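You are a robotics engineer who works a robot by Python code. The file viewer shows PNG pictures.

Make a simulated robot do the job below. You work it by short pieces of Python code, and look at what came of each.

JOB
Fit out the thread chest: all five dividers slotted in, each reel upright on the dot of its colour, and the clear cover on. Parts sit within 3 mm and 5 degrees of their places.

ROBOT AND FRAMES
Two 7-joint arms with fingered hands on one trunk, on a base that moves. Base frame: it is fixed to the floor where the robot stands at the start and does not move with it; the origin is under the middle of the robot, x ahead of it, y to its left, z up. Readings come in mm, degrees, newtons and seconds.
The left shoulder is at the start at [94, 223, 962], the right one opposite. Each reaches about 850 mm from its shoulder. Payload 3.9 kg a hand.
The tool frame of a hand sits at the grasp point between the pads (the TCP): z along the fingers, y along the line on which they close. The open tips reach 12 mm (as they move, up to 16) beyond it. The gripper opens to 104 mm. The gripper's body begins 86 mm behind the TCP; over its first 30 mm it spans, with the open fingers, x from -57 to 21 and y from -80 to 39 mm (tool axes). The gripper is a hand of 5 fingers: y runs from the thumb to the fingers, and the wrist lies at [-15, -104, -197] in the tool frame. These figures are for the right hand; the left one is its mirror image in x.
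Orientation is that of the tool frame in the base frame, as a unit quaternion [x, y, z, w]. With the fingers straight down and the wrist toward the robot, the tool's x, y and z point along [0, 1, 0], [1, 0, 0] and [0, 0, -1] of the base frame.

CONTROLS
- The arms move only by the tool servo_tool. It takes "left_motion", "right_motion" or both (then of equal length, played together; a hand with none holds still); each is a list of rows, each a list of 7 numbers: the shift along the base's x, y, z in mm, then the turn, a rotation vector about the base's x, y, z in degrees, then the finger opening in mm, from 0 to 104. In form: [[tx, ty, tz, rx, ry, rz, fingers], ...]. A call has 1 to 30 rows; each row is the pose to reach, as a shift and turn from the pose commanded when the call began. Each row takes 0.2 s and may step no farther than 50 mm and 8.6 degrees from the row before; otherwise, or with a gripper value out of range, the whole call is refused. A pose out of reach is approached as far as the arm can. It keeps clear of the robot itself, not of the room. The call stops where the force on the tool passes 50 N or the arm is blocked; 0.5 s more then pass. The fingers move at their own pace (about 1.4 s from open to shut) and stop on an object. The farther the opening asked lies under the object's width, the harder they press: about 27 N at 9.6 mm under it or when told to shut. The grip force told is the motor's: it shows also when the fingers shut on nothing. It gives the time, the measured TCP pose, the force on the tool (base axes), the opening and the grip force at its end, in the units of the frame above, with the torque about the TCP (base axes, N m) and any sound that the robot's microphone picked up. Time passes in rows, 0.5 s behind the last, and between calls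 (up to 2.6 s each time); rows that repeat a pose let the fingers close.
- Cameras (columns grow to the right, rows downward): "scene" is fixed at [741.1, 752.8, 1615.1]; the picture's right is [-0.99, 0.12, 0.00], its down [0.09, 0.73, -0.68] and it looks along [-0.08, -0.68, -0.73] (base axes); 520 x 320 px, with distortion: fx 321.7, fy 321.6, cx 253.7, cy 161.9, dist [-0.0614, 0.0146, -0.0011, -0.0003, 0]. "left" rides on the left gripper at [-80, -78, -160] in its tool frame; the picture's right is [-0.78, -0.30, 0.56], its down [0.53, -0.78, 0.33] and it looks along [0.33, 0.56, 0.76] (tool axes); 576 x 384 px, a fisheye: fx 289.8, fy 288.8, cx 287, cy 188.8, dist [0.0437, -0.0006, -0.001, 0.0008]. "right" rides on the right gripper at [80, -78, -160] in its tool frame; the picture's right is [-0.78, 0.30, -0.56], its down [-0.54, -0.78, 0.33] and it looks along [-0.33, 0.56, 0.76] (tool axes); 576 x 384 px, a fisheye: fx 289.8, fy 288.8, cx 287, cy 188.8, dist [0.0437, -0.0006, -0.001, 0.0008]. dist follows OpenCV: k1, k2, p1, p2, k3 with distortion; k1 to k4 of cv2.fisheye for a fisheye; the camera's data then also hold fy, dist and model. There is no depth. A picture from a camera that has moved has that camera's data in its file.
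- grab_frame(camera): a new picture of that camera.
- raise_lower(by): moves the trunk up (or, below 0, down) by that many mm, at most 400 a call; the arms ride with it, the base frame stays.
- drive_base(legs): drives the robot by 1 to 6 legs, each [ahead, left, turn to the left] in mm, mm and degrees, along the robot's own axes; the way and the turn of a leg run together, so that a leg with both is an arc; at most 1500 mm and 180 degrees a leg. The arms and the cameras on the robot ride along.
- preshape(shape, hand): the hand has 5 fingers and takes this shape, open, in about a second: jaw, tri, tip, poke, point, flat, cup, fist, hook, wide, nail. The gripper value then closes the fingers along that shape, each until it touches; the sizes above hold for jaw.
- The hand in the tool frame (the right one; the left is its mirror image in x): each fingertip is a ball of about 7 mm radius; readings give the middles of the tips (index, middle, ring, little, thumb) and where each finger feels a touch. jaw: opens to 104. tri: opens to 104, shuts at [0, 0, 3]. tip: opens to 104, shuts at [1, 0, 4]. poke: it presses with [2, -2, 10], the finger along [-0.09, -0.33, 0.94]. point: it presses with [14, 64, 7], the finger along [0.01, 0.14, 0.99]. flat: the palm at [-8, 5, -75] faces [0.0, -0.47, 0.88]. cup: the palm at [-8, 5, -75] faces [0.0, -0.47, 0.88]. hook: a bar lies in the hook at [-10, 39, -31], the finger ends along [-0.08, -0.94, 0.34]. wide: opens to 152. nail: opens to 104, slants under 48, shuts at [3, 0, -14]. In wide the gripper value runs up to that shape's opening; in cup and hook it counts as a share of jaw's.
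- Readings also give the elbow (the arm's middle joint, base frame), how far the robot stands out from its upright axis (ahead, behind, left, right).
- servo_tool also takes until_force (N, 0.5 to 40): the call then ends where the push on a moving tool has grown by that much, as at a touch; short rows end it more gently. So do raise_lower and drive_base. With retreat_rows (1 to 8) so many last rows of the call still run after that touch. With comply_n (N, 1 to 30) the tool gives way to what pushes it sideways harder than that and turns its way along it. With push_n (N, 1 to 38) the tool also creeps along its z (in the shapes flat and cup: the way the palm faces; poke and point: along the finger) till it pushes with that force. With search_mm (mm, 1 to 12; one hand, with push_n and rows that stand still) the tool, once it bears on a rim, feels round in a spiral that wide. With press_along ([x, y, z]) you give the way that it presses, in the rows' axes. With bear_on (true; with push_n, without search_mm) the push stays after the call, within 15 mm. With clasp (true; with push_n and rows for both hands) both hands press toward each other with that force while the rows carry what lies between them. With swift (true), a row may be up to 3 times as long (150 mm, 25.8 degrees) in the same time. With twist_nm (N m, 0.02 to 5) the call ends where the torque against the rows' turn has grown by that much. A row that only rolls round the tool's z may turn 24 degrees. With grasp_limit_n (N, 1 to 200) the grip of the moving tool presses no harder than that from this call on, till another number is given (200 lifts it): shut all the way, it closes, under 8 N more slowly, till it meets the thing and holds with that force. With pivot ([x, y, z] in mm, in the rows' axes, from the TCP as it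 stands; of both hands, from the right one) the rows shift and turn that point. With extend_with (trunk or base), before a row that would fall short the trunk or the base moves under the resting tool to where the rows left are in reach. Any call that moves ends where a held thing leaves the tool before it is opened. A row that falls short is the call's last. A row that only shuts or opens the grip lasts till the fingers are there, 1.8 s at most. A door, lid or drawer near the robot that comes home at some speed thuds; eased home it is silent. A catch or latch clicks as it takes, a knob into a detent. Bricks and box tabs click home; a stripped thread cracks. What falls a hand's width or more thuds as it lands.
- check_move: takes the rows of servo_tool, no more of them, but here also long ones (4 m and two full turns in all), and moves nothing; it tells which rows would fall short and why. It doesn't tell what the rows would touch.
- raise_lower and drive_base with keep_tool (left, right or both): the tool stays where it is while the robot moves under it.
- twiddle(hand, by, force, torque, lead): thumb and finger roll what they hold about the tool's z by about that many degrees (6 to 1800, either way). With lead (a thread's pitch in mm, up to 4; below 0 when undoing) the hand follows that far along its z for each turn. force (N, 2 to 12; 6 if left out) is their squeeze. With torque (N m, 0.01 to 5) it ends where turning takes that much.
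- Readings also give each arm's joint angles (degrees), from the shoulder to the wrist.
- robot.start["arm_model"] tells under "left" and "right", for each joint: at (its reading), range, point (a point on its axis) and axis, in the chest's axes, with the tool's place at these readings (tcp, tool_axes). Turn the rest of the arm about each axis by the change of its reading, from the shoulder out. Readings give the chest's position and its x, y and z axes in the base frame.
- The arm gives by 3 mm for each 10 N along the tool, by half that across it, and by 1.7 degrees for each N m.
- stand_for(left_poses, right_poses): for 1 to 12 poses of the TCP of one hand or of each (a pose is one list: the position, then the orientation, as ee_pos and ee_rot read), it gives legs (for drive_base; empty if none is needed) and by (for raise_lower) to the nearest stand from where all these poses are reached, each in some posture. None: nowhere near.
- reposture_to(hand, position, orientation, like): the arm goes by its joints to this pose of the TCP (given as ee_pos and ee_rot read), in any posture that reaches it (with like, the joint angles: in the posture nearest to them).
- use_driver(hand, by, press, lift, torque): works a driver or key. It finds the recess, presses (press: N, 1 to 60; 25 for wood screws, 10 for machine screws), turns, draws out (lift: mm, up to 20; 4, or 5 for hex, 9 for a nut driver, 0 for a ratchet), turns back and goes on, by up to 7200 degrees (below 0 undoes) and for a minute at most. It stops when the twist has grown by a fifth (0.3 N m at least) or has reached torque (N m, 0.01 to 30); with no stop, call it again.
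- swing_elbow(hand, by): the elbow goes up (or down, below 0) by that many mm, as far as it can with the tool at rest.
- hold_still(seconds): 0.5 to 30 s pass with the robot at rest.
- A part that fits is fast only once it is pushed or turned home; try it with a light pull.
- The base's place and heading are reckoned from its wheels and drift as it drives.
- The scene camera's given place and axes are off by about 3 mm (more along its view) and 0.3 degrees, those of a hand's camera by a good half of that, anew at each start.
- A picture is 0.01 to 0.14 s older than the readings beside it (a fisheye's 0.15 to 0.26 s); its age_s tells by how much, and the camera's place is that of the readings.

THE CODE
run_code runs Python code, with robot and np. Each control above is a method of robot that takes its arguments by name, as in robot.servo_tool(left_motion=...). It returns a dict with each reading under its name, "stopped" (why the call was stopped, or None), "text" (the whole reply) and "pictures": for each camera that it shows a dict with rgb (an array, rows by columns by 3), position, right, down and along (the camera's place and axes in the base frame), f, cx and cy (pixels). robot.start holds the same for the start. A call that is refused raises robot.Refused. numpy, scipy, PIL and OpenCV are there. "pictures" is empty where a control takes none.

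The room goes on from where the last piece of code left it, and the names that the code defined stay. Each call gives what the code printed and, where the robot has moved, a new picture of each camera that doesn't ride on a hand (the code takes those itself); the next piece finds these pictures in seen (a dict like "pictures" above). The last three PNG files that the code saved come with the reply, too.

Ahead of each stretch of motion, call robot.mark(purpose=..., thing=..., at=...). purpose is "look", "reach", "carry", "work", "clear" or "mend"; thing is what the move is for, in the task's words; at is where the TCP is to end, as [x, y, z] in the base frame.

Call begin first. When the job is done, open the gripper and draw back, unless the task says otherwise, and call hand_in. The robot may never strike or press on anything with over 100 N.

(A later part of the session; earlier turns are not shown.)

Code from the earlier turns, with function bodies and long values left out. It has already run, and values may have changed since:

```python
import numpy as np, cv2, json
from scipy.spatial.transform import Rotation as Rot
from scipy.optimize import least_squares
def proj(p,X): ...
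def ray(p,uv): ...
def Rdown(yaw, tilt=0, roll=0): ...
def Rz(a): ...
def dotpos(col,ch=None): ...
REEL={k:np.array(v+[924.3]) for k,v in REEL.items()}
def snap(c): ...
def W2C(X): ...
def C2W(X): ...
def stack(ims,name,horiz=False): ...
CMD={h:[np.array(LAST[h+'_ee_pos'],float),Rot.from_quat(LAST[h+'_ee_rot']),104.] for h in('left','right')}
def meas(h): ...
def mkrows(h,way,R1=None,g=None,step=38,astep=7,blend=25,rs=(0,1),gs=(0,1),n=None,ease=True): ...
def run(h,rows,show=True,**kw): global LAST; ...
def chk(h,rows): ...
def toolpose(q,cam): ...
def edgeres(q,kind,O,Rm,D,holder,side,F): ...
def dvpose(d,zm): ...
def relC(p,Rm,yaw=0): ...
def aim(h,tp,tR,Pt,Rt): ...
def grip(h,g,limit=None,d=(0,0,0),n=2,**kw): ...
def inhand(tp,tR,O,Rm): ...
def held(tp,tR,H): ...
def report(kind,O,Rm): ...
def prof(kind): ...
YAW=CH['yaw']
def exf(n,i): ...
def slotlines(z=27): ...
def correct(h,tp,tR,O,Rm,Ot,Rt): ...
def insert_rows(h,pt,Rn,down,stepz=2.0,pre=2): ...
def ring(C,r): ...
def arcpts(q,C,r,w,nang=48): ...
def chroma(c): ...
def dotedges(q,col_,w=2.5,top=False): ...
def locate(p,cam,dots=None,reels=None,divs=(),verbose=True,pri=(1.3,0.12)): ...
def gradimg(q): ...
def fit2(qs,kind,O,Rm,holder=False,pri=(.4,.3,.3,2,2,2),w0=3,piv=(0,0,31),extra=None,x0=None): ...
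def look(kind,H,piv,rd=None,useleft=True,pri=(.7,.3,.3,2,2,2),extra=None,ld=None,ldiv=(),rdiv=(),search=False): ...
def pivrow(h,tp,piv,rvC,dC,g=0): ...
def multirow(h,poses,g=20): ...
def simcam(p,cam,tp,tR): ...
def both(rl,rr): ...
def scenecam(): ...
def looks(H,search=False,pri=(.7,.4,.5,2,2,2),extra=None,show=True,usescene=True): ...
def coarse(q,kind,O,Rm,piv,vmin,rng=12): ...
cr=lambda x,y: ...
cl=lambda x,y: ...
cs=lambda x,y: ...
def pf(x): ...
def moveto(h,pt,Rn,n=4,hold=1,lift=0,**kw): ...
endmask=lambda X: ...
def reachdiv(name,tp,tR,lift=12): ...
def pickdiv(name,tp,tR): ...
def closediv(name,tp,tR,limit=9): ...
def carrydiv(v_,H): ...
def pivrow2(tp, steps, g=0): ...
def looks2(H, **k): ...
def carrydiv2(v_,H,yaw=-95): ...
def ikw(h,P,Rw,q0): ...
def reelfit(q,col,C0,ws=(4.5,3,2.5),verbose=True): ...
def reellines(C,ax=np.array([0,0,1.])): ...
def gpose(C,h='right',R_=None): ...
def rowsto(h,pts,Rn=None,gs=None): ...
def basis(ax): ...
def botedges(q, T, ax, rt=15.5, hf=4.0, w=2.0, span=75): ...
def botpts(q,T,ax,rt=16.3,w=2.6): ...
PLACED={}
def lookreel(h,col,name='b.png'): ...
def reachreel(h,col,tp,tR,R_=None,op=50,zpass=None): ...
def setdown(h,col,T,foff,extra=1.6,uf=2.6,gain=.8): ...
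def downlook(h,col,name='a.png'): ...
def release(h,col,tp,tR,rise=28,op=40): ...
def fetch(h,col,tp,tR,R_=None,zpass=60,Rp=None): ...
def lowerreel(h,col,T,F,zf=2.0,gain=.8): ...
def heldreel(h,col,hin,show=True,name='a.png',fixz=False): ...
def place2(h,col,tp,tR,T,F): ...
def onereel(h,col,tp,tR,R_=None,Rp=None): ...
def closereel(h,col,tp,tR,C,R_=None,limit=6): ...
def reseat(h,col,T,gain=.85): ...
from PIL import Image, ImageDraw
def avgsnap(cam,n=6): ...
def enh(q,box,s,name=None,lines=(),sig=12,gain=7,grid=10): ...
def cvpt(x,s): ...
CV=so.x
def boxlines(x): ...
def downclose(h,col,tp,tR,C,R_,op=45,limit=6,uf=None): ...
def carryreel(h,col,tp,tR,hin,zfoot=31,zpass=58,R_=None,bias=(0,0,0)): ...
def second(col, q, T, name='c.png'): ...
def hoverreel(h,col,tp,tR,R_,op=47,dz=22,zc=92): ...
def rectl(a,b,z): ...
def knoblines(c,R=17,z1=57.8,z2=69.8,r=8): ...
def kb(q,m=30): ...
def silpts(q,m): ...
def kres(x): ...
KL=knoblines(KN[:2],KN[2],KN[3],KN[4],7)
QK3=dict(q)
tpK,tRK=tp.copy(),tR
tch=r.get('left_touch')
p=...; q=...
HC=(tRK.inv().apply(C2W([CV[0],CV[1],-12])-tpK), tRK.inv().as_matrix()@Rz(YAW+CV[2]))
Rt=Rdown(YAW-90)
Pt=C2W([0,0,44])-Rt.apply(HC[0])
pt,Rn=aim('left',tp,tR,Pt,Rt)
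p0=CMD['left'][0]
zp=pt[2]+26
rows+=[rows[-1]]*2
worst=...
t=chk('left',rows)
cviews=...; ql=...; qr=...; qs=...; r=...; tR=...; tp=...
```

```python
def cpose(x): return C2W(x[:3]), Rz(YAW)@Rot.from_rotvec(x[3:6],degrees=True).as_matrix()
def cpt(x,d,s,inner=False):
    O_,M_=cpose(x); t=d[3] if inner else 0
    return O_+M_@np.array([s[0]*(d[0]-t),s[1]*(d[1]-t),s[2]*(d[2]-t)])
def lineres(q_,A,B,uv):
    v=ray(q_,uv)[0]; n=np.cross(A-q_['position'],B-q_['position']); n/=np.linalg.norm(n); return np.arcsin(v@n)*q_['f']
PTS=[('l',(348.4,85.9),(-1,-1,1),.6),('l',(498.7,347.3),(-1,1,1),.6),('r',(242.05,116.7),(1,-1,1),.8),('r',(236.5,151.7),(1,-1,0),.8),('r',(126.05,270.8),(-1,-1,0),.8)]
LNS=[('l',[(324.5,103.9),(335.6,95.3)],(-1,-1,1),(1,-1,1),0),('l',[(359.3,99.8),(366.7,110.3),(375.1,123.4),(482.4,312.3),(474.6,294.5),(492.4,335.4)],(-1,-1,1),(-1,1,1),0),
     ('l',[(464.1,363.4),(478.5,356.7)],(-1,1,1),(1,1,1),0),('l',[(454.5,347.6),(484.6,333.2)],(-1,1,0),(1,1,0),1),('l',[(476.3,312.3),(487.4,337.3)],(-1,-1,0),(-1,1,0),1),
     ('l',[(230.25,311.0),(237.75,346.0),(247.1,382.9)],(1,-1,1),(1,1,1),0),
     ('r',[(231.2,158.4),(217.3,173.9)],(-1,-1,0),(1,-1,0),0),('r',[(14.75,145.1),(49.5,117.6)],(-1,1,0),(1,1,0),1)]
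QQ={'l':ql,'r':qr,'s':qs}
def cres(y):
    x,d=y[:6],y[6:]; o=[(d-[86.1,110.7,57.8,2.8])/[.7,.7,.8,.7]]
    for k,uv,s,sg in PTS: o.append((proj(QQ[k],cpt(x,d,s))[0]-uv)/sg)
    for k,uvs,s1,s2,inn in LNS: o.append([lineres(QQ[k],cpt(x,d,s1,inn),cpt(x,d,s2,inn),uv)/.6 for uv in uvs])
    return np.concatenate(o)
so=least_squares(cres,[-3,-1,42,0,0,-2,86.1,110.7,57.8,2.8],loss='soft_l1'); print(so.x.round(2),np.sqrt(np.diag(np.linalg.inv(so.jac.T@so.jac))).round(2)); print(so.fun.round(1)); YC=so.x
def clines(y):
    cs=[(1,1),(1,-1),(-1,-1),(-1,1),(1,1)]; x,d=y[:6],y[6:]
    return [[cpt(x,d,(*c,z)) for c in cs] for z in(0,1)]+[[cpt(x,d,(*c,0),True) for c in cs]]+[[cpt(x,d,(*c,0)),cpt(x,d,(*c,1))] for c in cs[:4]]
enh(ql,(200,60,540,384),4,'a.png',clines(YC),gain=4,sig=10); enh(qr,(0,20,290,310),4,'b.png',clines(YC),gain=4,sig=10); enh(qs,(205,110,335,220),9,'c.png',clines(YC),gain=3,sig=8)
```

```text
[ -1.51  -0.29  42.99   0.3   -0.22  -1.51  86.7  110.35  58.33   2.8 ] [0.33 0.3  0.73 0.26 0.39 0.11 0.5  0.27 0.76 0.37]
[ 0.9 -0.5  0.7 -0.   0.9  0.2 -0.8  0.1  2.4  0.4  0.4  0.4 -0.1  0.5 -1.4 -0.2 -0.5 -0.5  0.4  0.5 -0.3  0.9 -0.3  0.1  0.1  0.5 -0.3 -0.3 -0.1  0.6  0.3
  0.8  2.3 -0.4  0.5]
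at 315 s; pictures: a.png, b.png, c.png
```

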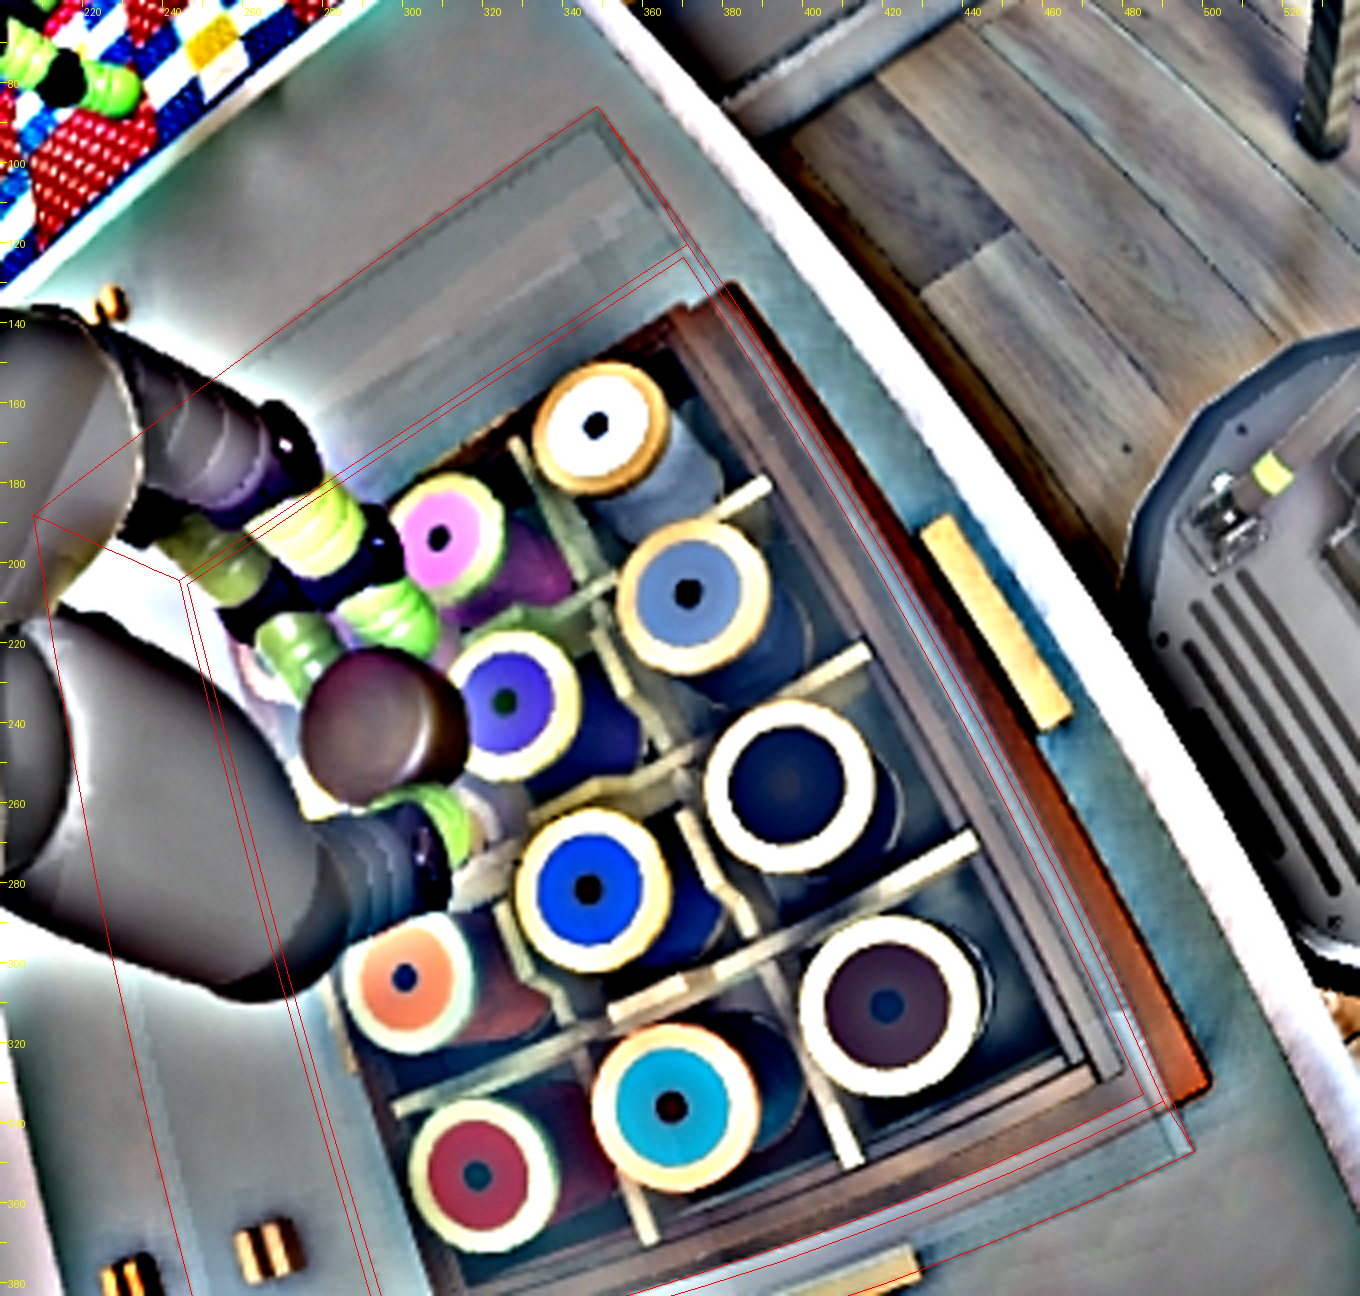

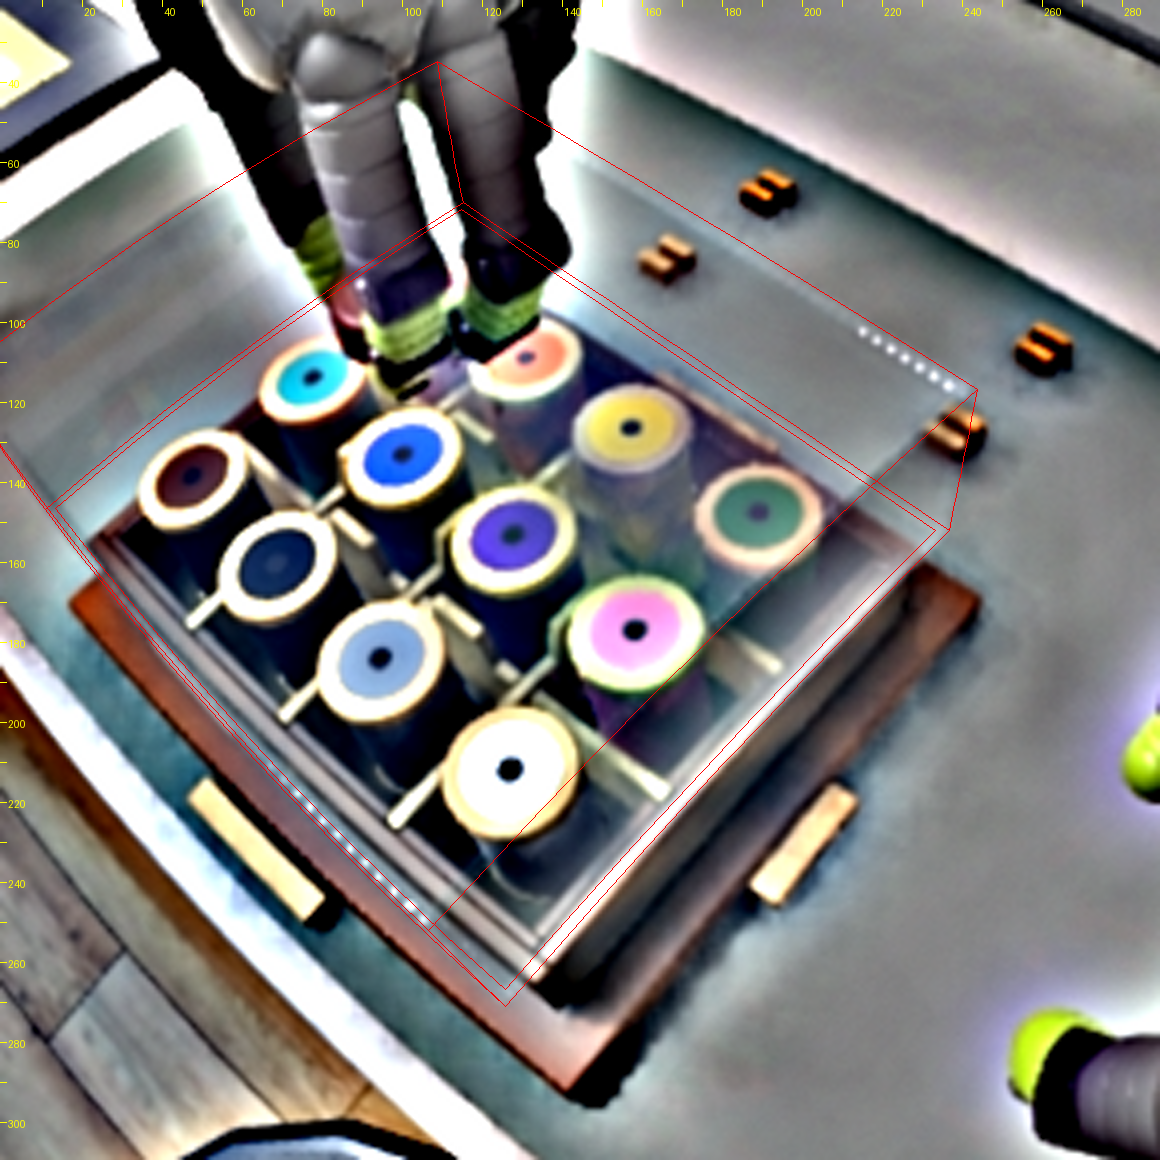

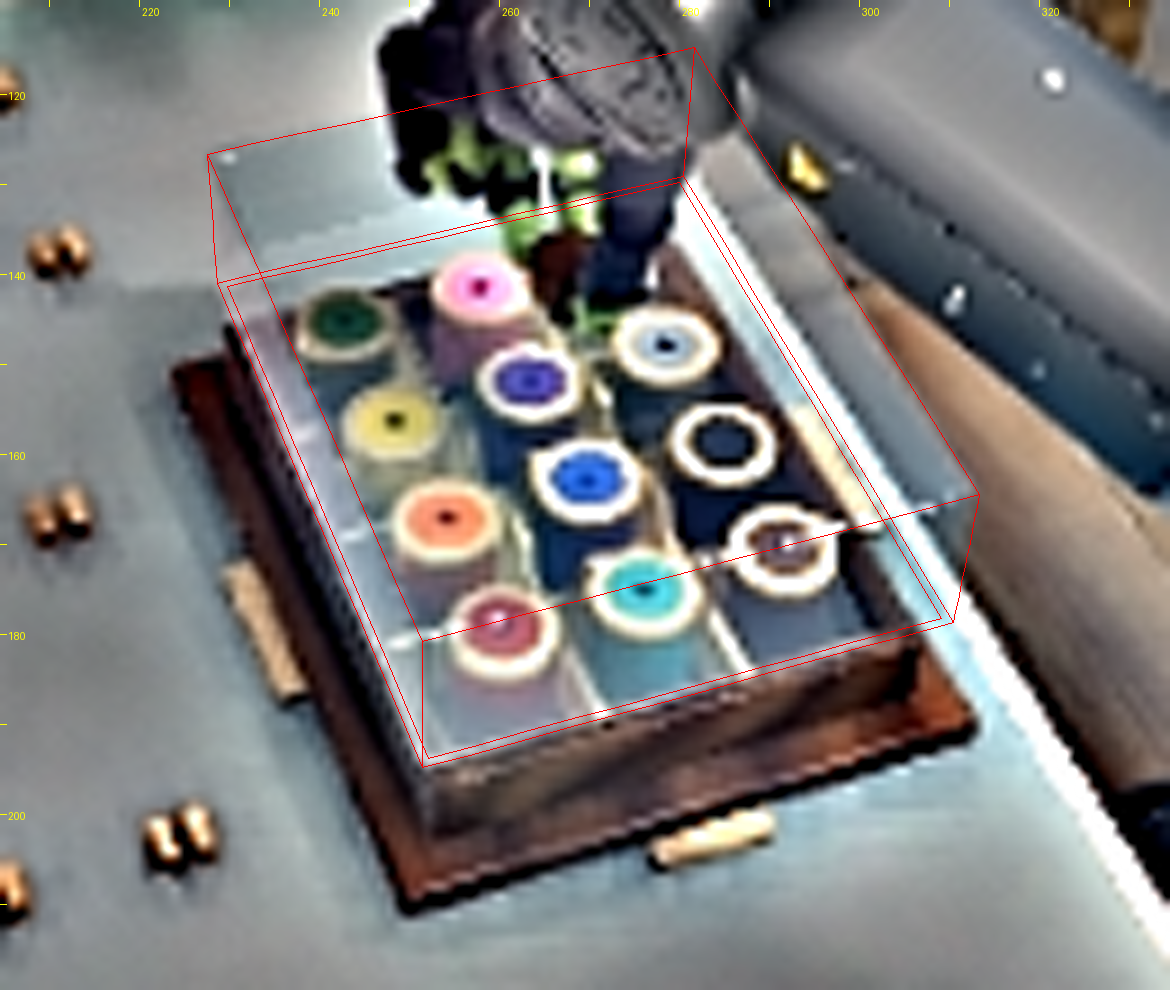

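```python
Oc,Mc=cpose(YC[:6]); HC2=(tR.inv().apply(Oc-tp),tR.inv().as_matrix()@Mc); DC=np.array([86.5,110.5,58,3.])
pt,Rn=correct('left',tp,tR,Oc,Mc,C2W([-0.2,0,31.5]),Rz(YAW)); p0=CMD['left'][0]
print(pt-p0,(Rn*CMD['left'][1].inv()).as_rotvec(degrees=True)@Rz(YAW))
rows=mkrows('left',[np.r_[pt[:2],p0[2]-4],pt],Rn,n=5,blend=3,rs=(0,.6)); rows+=[rows[-1]]*2
r=run('left',rows); print(r.get('left_touch'),r['left_mean force'])
def cnow(tp,tR,HC_):
    O_=tp+tR.apply(HC_[0]); M_=tR.as_matrix()@HC_[1]
    return np.r_[W2C(O_),Rot.from_matrix(Rz(YAW).T@M_).as_rotvec(degrees=True),DC]
def cshow(ql,qr,y):
    L=clines(y)
    stack([stack([enh(ql,(325,75,395,145),9,None,L,gain=6,sig=8),enh(ql,(455,295,525,365),9,None,L,gain=5,sig=8)],'x.png',horiz=True) or Image.open('x.png').copy(),
           stack([enh(qr,(195,105,265,185),9,None,L,gain=5,sig=8),enh(qr,(90,225,160,305),9,None,L,gain=4,sig=8)],'x.png',horiz=True) or Image.open('x.png').copy()],'a.png')
ql,qr,qs,tp,tR=cviews(8); y=cnow(tp,tR,HC2); print(y.round(2)); cshow(ql,qr,y)
```

```text
[  1.44   1.01 -11.47] [-0.3   0.22  1.51]
stopped: None t 316.2
left [621.8 116.4 997.1] yaw,pitch,roll [-75.18  -0.42  -0.29] F [-0.3, 0.5, -3.0] T [-0.03, 0.02, -0.03] w 21.2 gf 12.0 q [74.1, 21.8, -73.5, 90.3, 90.6, -65.9, -26.0] el [404.6, 443.7, 1146.7]
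[[-5.5, 11.9, 4.0], [7.6, 13.0, 3.5], None, None, [0.6, -13.1, 2.8]] [-0.3, 0.01, -2.97]
locate r_white:48 r_pink:36 r_purple:36 r_blue:48 r_black:48 r_brown:48 r_grey:48 r_teal:29 [ 3.09 -1.4  -0.59 -0.   -0.04  0.22  0.    0.39] med 0.26 sd [0.4  0.36 0.11 0.07 0.09 0.06]
(array([ -3.21,  -0.85, 112.31]), array([-0.36,  0.25,  1.32])) (array([ -0.02,   0.19, 112.26]), array([-0.43,  0.28,  1.35]))
locate r_green:45 r_white:48 r_pink:48 r_purple:27 r_black:48 r_brown:48 r_grey:48 [-1.51 -1.34 -0.62 -0.41 -0.06 -0.09  0.    0.31] med 0.42 sd [0.26 0.5  0.3  0.09 0.06 0.03]
[ -1.09  -0.43  33.08  -0.22   0.08  -0.35  86.5  110.5   58.     3.  ]
at 316 s; pictures: scene, x.png, a.png
```

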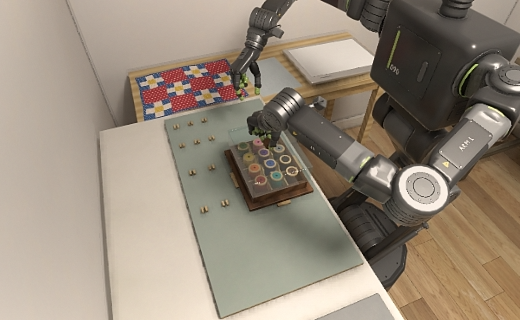

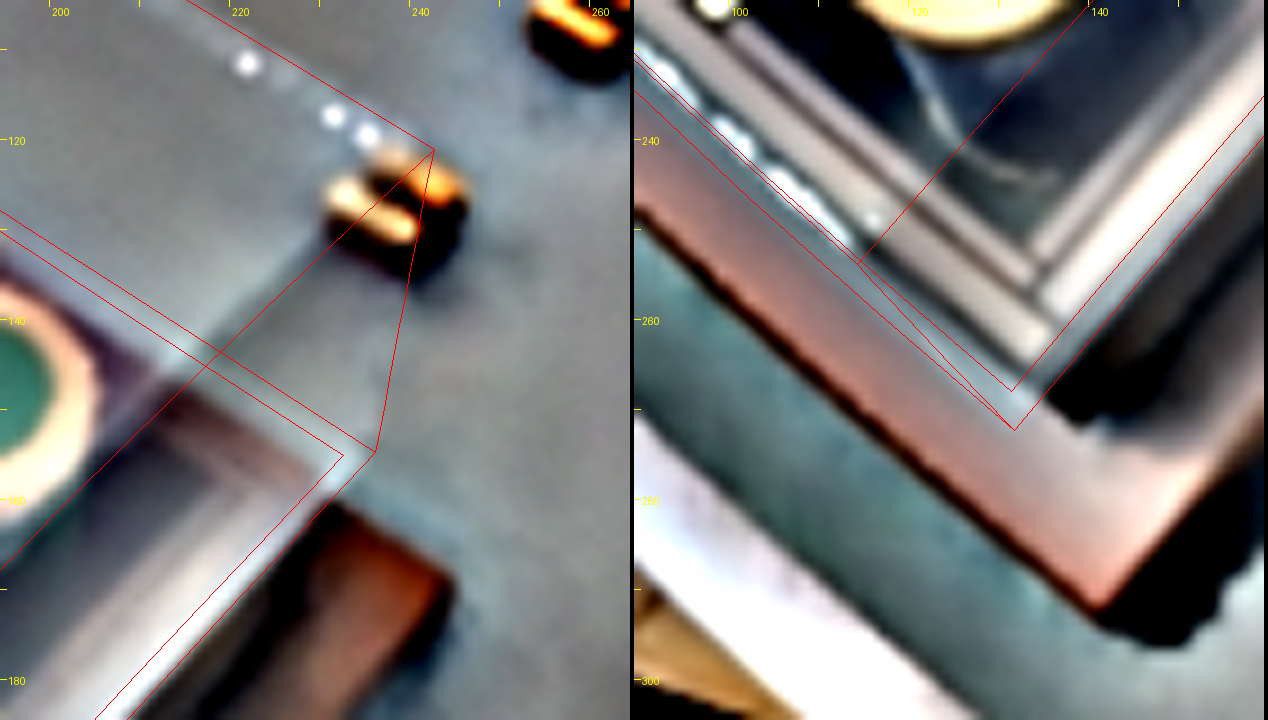

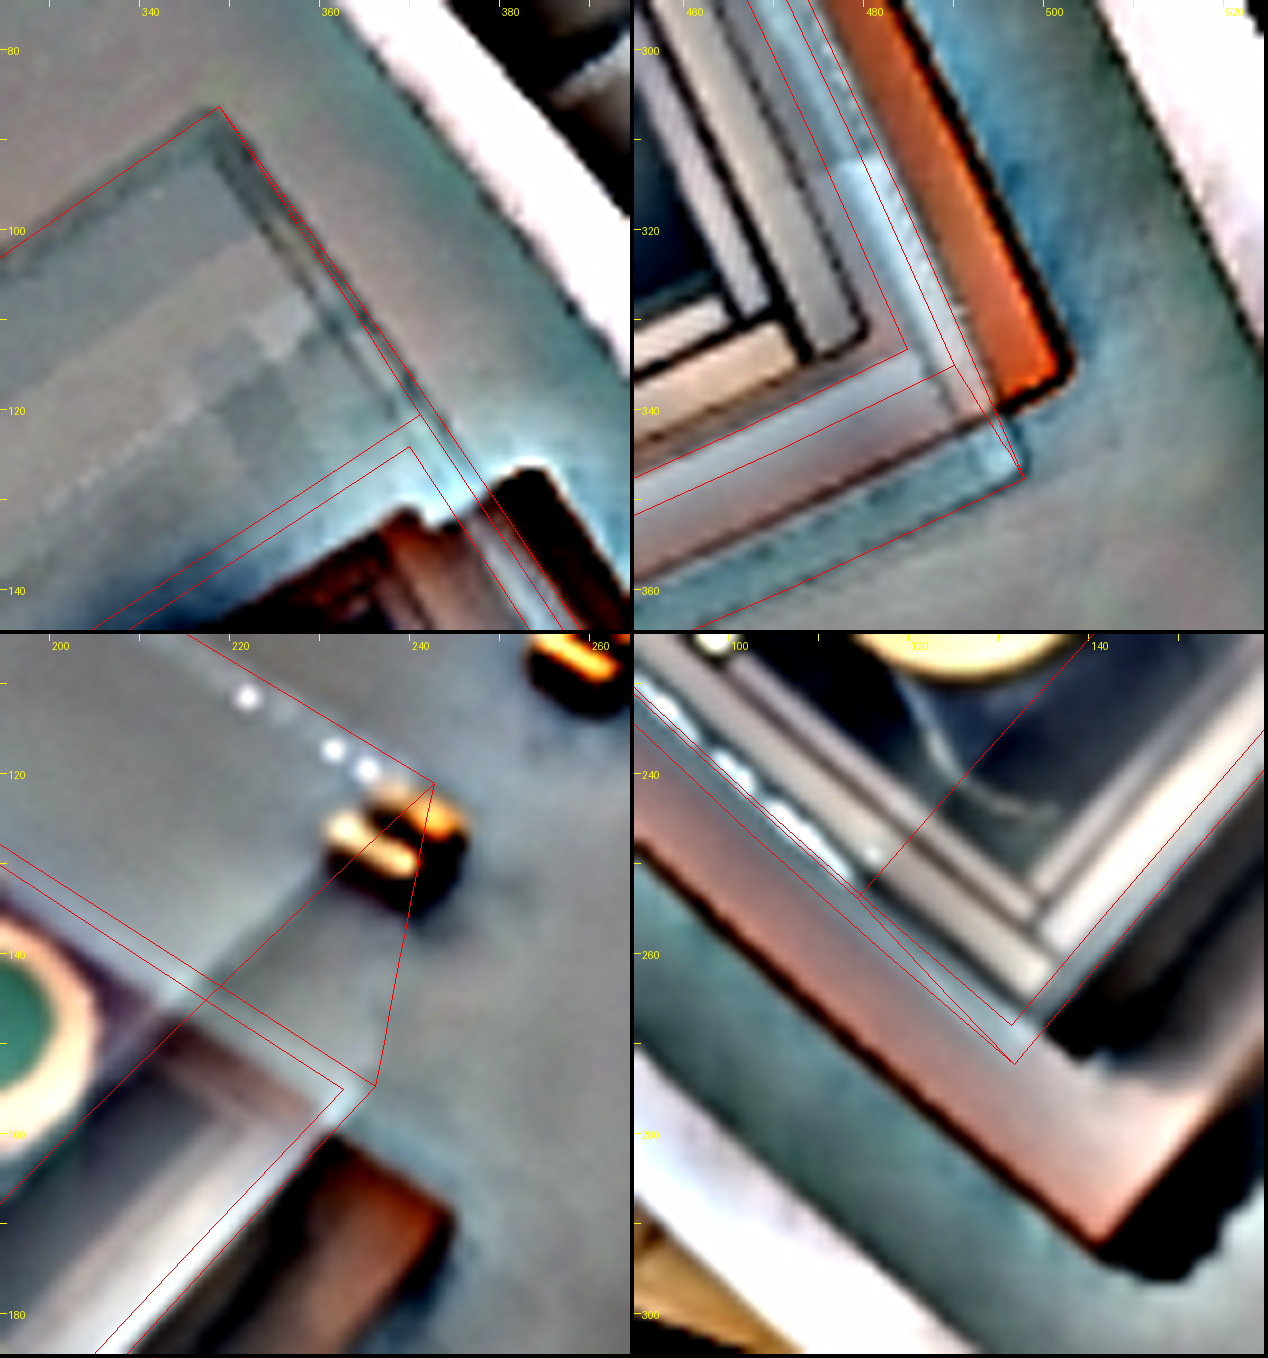

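```python
Oc,Mc=cpose(y[:6])
pt,Rn=correct('left',tp,tR,Oc,Mc,C2W([-0.2,0,y[2]]),Rz(YAW)); p0=CMD['left'][0]; d=pt-p0; rv=(Rn*CMD['left'][1].inv()).as_rotvec(degrees=True); print(d,rv)
rows=[[float(d[0]),float(d[1]),-z,*[float(a) for a in rv],0] for z in(1,3.5,6.5,10,14,18,22,26,29.5,32.5,35,35)]
robot.mark(purpose='carry',thing='clear cover',at=(tp+[d[0],d[1],-33]).tolist())
r=run('left',rows,until_force=3.5); print(r.get('left_touch'),r.get('left_mean force'),r.get('sound'))
ql,qr,qs,tp,tR=cviews(8); y=cnow(tp,tR,HC2); print(y.round(2))
L=clines(y); enh(ql,(200,40,560,384),3,'a.png',L,gain=3,sig=12); enh(qr,(0,50,270,310),4,'b.png',L,gain=3,sig=12)
```

```text
[ 0.73  0.29 -0.01] [ 0.24 -0.03  0.35]
stopped: stopped in row 12 (left hand): the force on the tool changed by as much as was asked; the commanded pose now lies on the row's line, as far along as the tool got t 319.2
left [621.5 116.7 964. ] yaw,pitch,roll [-74.71  -0.02   0.11] F [0.7, -0.3, -2.1] T [0.0, -0.01, -0.01] w 21.2 gf 11.8 q [71.1, 21.7, -74.9, 89.7, 87.6, -63.4, -26.9] el [400.7, 440.8, 1133.3]
[[-6.6, 12.4, 3.9], [6.5, 13.6, 4.0], None, None, [1.4, -13.2, 3.9]] None None
locate r_green:20 r_white:47 r_pink:29 r_purple:12 r_blue:20 r_black:48 r_brown:48 r_grey:48 r_teal:9 [ 3.99 -2.35 -1.97 -0.04 -0.13  0.08  0.    0.41] med 0.24 sd [0.27 0.31 0.1  0.07 0.07 0.05]
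(array([-2.91, -0.66, 79.79]), array([ 0.05, -0.17,  1.8 ])) (array([-0.24,  0.55, 79.16]), array([-0.01, -0.11,  1.82]))
locate r_green:43 r_white:48 r_pink:41 r_black:48 r_brown:48 r_grey:48 [-1.65 -1.03 -0.57 -0.38 -0.04 -0.07  0.    0.3 ] med 0.36 sd [0.25 0.48 0.29 0.09 0.06 0.03]
[ -0.22   0.35   0.58   0.19  -0.33   0.14  86.5  110.5   58.     3.  ]
at 319 s; pictures: scene, a.png, b.png
```

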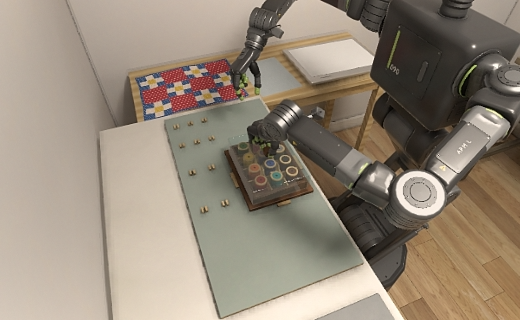

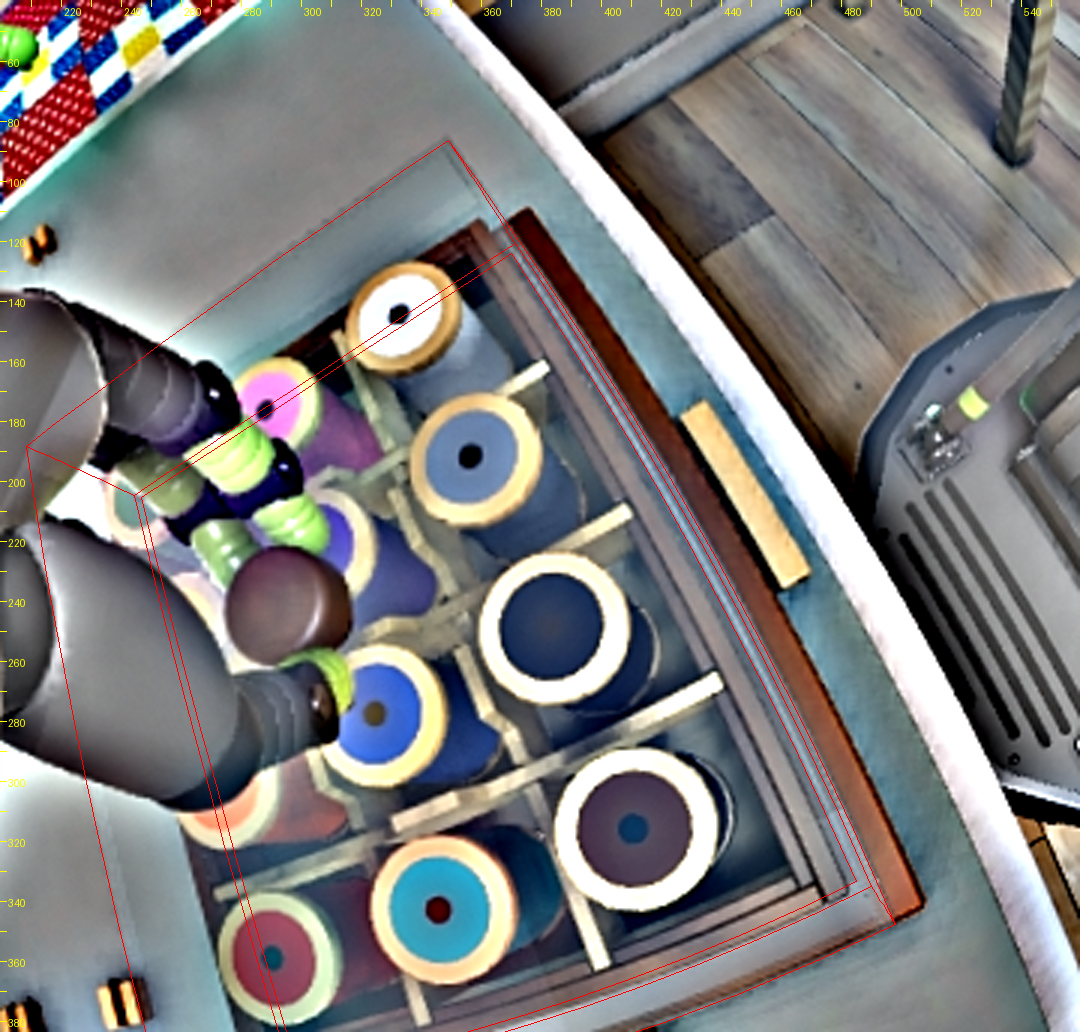

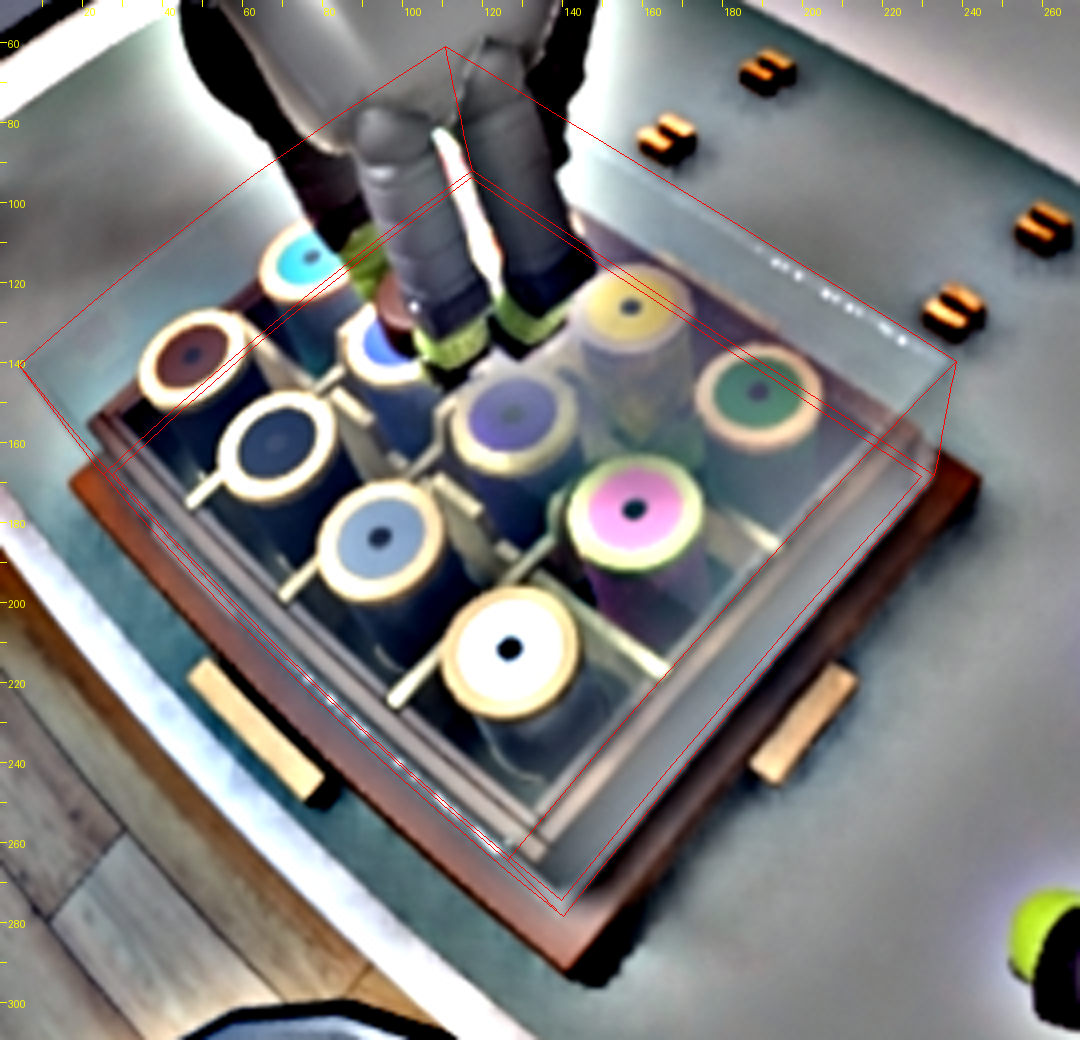

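```python
robot.mark(purpose='work',thing='clear cover',at=(tp+[0,0,-1.5]).tolist())
r=run('left',[[0,0,-1.2,0,0,0,0],[0,0,-2.4,0,0,0,0],[0,0,-2.4,0,0,0,0],[0,0,-2.4,0,0,0,0]],until_force=9); print(r.get('left_touch'),r.get('left_mean force'),r.get('sound'))
ql,qr,qs,tp,tR=cviews(8); y=cnow(tp,tR,HC2); print(y.round(2))
L=clines(np.r_[0,0,0,0,0,0,DC])
stack([enh(qr,(195,125,265,205),9,None,L,gain=5,sig=8),enh(qr,(105,235,175,315),9,None,L,gain=4,sig=8)],'a.png',horiz=True)
```

```text
stopped: None t 320.2
left [621.2 117.  963.7] yaw,pitch,roll [-74.71  -0.02   0.11] F [1.4, -0.9, 2.4] T [0.0, 0.0, -0.04] w 21.5 gf 11.8 q [71.0, 21.8, -74.9, 89.8, 87.5, -63.3, -26.9] el [400.2, 446.5, 1131.8]
[[-6.2, 12.2, 3.8], [6.9, 13.6, 3.9], None, None, [0.8, -12.6, 3.0]] [1.09, -0.75, 1.07] None
locate r_green:20 r_white:48 r_pink:29 r_purple:10 r_blue:18 r_black:48 r_brown:48 r_grey:48 r_teal:8 [ 2.7  -2.41 -1.08 -0.04 -0.08  0.14  0.    0.41] med 0.25 sd [0.25 0.31 0.1  0.07 0.06 0.05]
(array([-3.04, -0.3 , 79.71]), array([-0.02, -0.29,  1.86])) (array([-0.46,  0.91, 78.86]), array([-0.01, -0.11,  1.82]))
locate r_green:46 r_white:48 r_pink:37 r_black:48 r_brown:48 r_grey:48 [-1.69 -1.18 -0.55 -0.38 -0.05 -0.08  0.    0.32] med 0.35 sd [0.26 0.49 0.29 0.09 0.06 0.03]
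[ -0.19   0.62   0.5    0.13  -0.45   0.19  86.5  110.5   58.     3.  ]
at 320 s; pictures: scene, a.png
```

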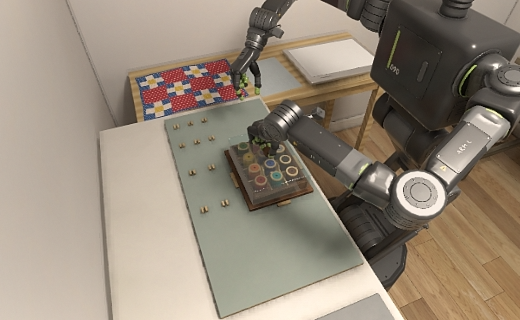

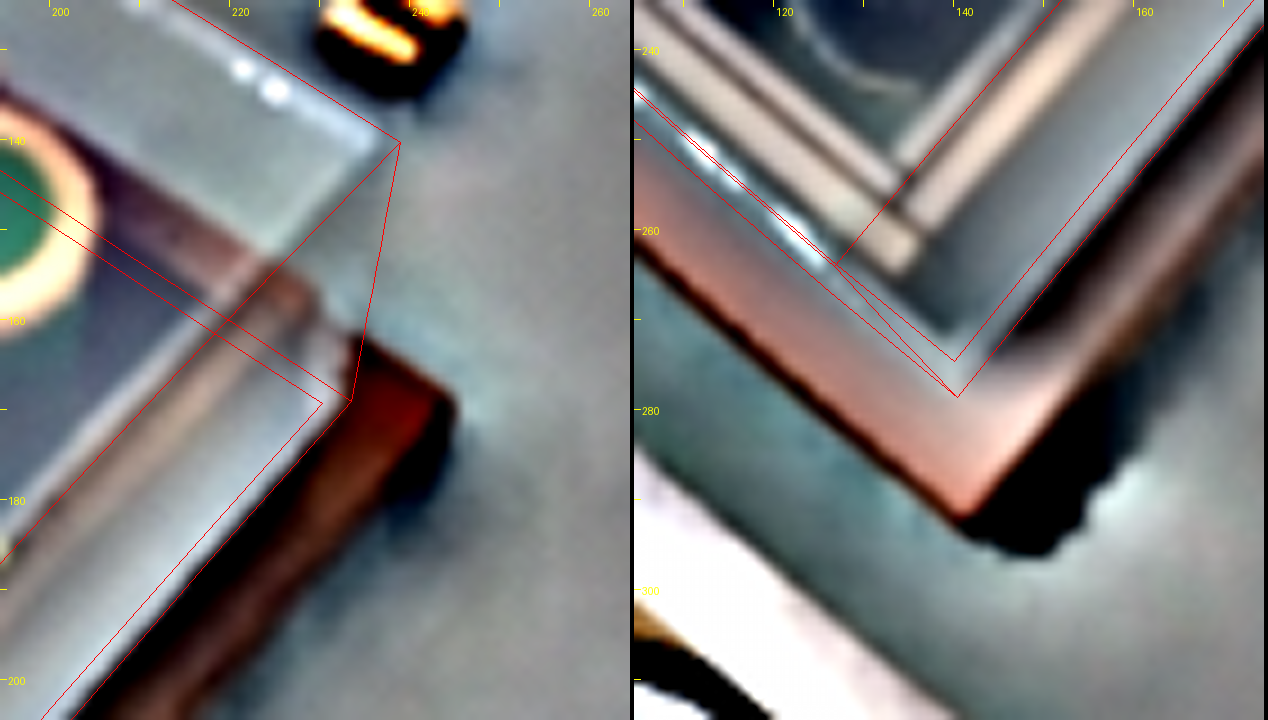

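```python
END=C2W([-70,210,170])
robot.mark(purpose='clear',thing='clear cover',at=END.tolist())
r=run('left',[[0,0,0,0,0,0,42]])
p0=CMD['left'][0]
rows=mkrows('left',[p0+[0,0,75],p0+(END-tp)],Rdown(YAW-55),90,step=32,blend=30,rs=(.3,1),gs=(.2,.9)); rows+=[rows[-1]]
t=chk('left',rows); print(len(rows),t)
if 'every row' in t: r=run('left',rows)
ql,qr,qs,tp,tR=cviews(8)
L=clines(np.r_[0,0,0,0,0,0,DC])
for c in PLACED:
    a,n1=reelfit(ql,c,REEL[c],verbose=False); b,n2=reelfit(qr,c,REEL[c],verbose=False)
    print(c,PLACED[c][:2].round(1),(W2C(a)-W2C(dotpos(c)))[:2].round(1),n1,(W2C(b)-W2C(dotpos(c)))[:2].round(1),n2)
enh(qr,(0,50,270,310),4,'a.png',L,gain=2,sig=15); enh(ql,(260,0,520,240),4,'b.png',L,gain=2,sig=15); enh(qs,(205,115,335,225),9,'c.png',L,gain=1.5,sig=15)
```

```text
stopped: None t 322.8
left [623.2 117.5 964.7] yaw,pitch,roll [-74.71  -0.02   0.11] F [0.2, 0.3, 0.3] T [-0.03, 0.0, -0.02] w 42.6 gf 0.1 q [71.1, 21.8, -74.9, 89.7, 87.6, -63.5, -26.9] el [400.2, 446.5, 1131.8]
12 every row is in reach
stopped: None t 326.2
left [ 507.8  305.8 1050.6] yaw,pitch,roll [-41.59   0.09  -0.21] F [-0.3, -0.6, -0.3] T [-0.03, 0.0, 0.02] w 88.5 gf 0.1 q [72.1, 64.0, -64.2, 126.2, 85.6, -65.2, 5.5] el [223.1, 587.5, 1189.5]
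locate r_green:38 r_white:44 r_pink:41 r_purple:25 r_blue:22 r_black:48 r_brown:48 r_grey:48 r_teal:13 [ 2.87 -0.6  -1.13  0.1  -0.08  0.09  0.    0.27] med 0.48 sd [0.34 0.32 0.41 0.06 0.05 0.04]
(array([-69.01, 209.59, 166.06]), array([-0.15,  0.  , 35.05])) (array([-66.77, 210.93, 165.76]), array([ 0.03,  0.23, 34.95]))
locate r_green:48 r_white:48 r_pink:48 r_purple:23 r_black:48 r_brown:48 r_grey:48 [-1.08 -1.26 -0.52 -0.35  0.02 -0.03  0.    0.29] med 0.34 sd [0.25 0.48 0.28 0.09 0.05 0.03]
green [0.2 0.4] [0.3 0.7] 40 [0.2 0.6] 48
white [-0.4 -1. ] [-0.2 -0.9] 43 [-0.3 -1.1] 48
pink [-0.2  1.1] [-0.4  0.9] 41 [-0.5  1. ] 48
yellow [0.2 1.7] [0.2 1.7] 0 [0.2 1.7] 0
purple [0.3 0.1] [0.1 0.1] 24 [0.4 0.1] 23
orange [ 0.  -0.8] [ 0.  -0.8] 0 [ 0.  -0.8] 0
blue [-0.8 -0.7] [-0.9 -0.6] 24 [-0.8 -0.7] 0
black [-0.1 -0.5] [-0.1 -0.5] 48 [-0.1 -0.5] 48
red [-0.7 -1. ] [-0.7 -1. ] 0 [-0.7 -1. ] 0
brown [ 1.  -0.3] [ 1.  -0.3] 48 [ 1.1 -0.3] 48
grey [-0.3  0.2] [-0.3  0.2] 48 [-0.3  0.2] 7
teal [0.6 0.3] [0.5 0.2] 11 [0.6 0.3] 0
at 326 s; pictures: scene, a.png, b.png, c.png
```

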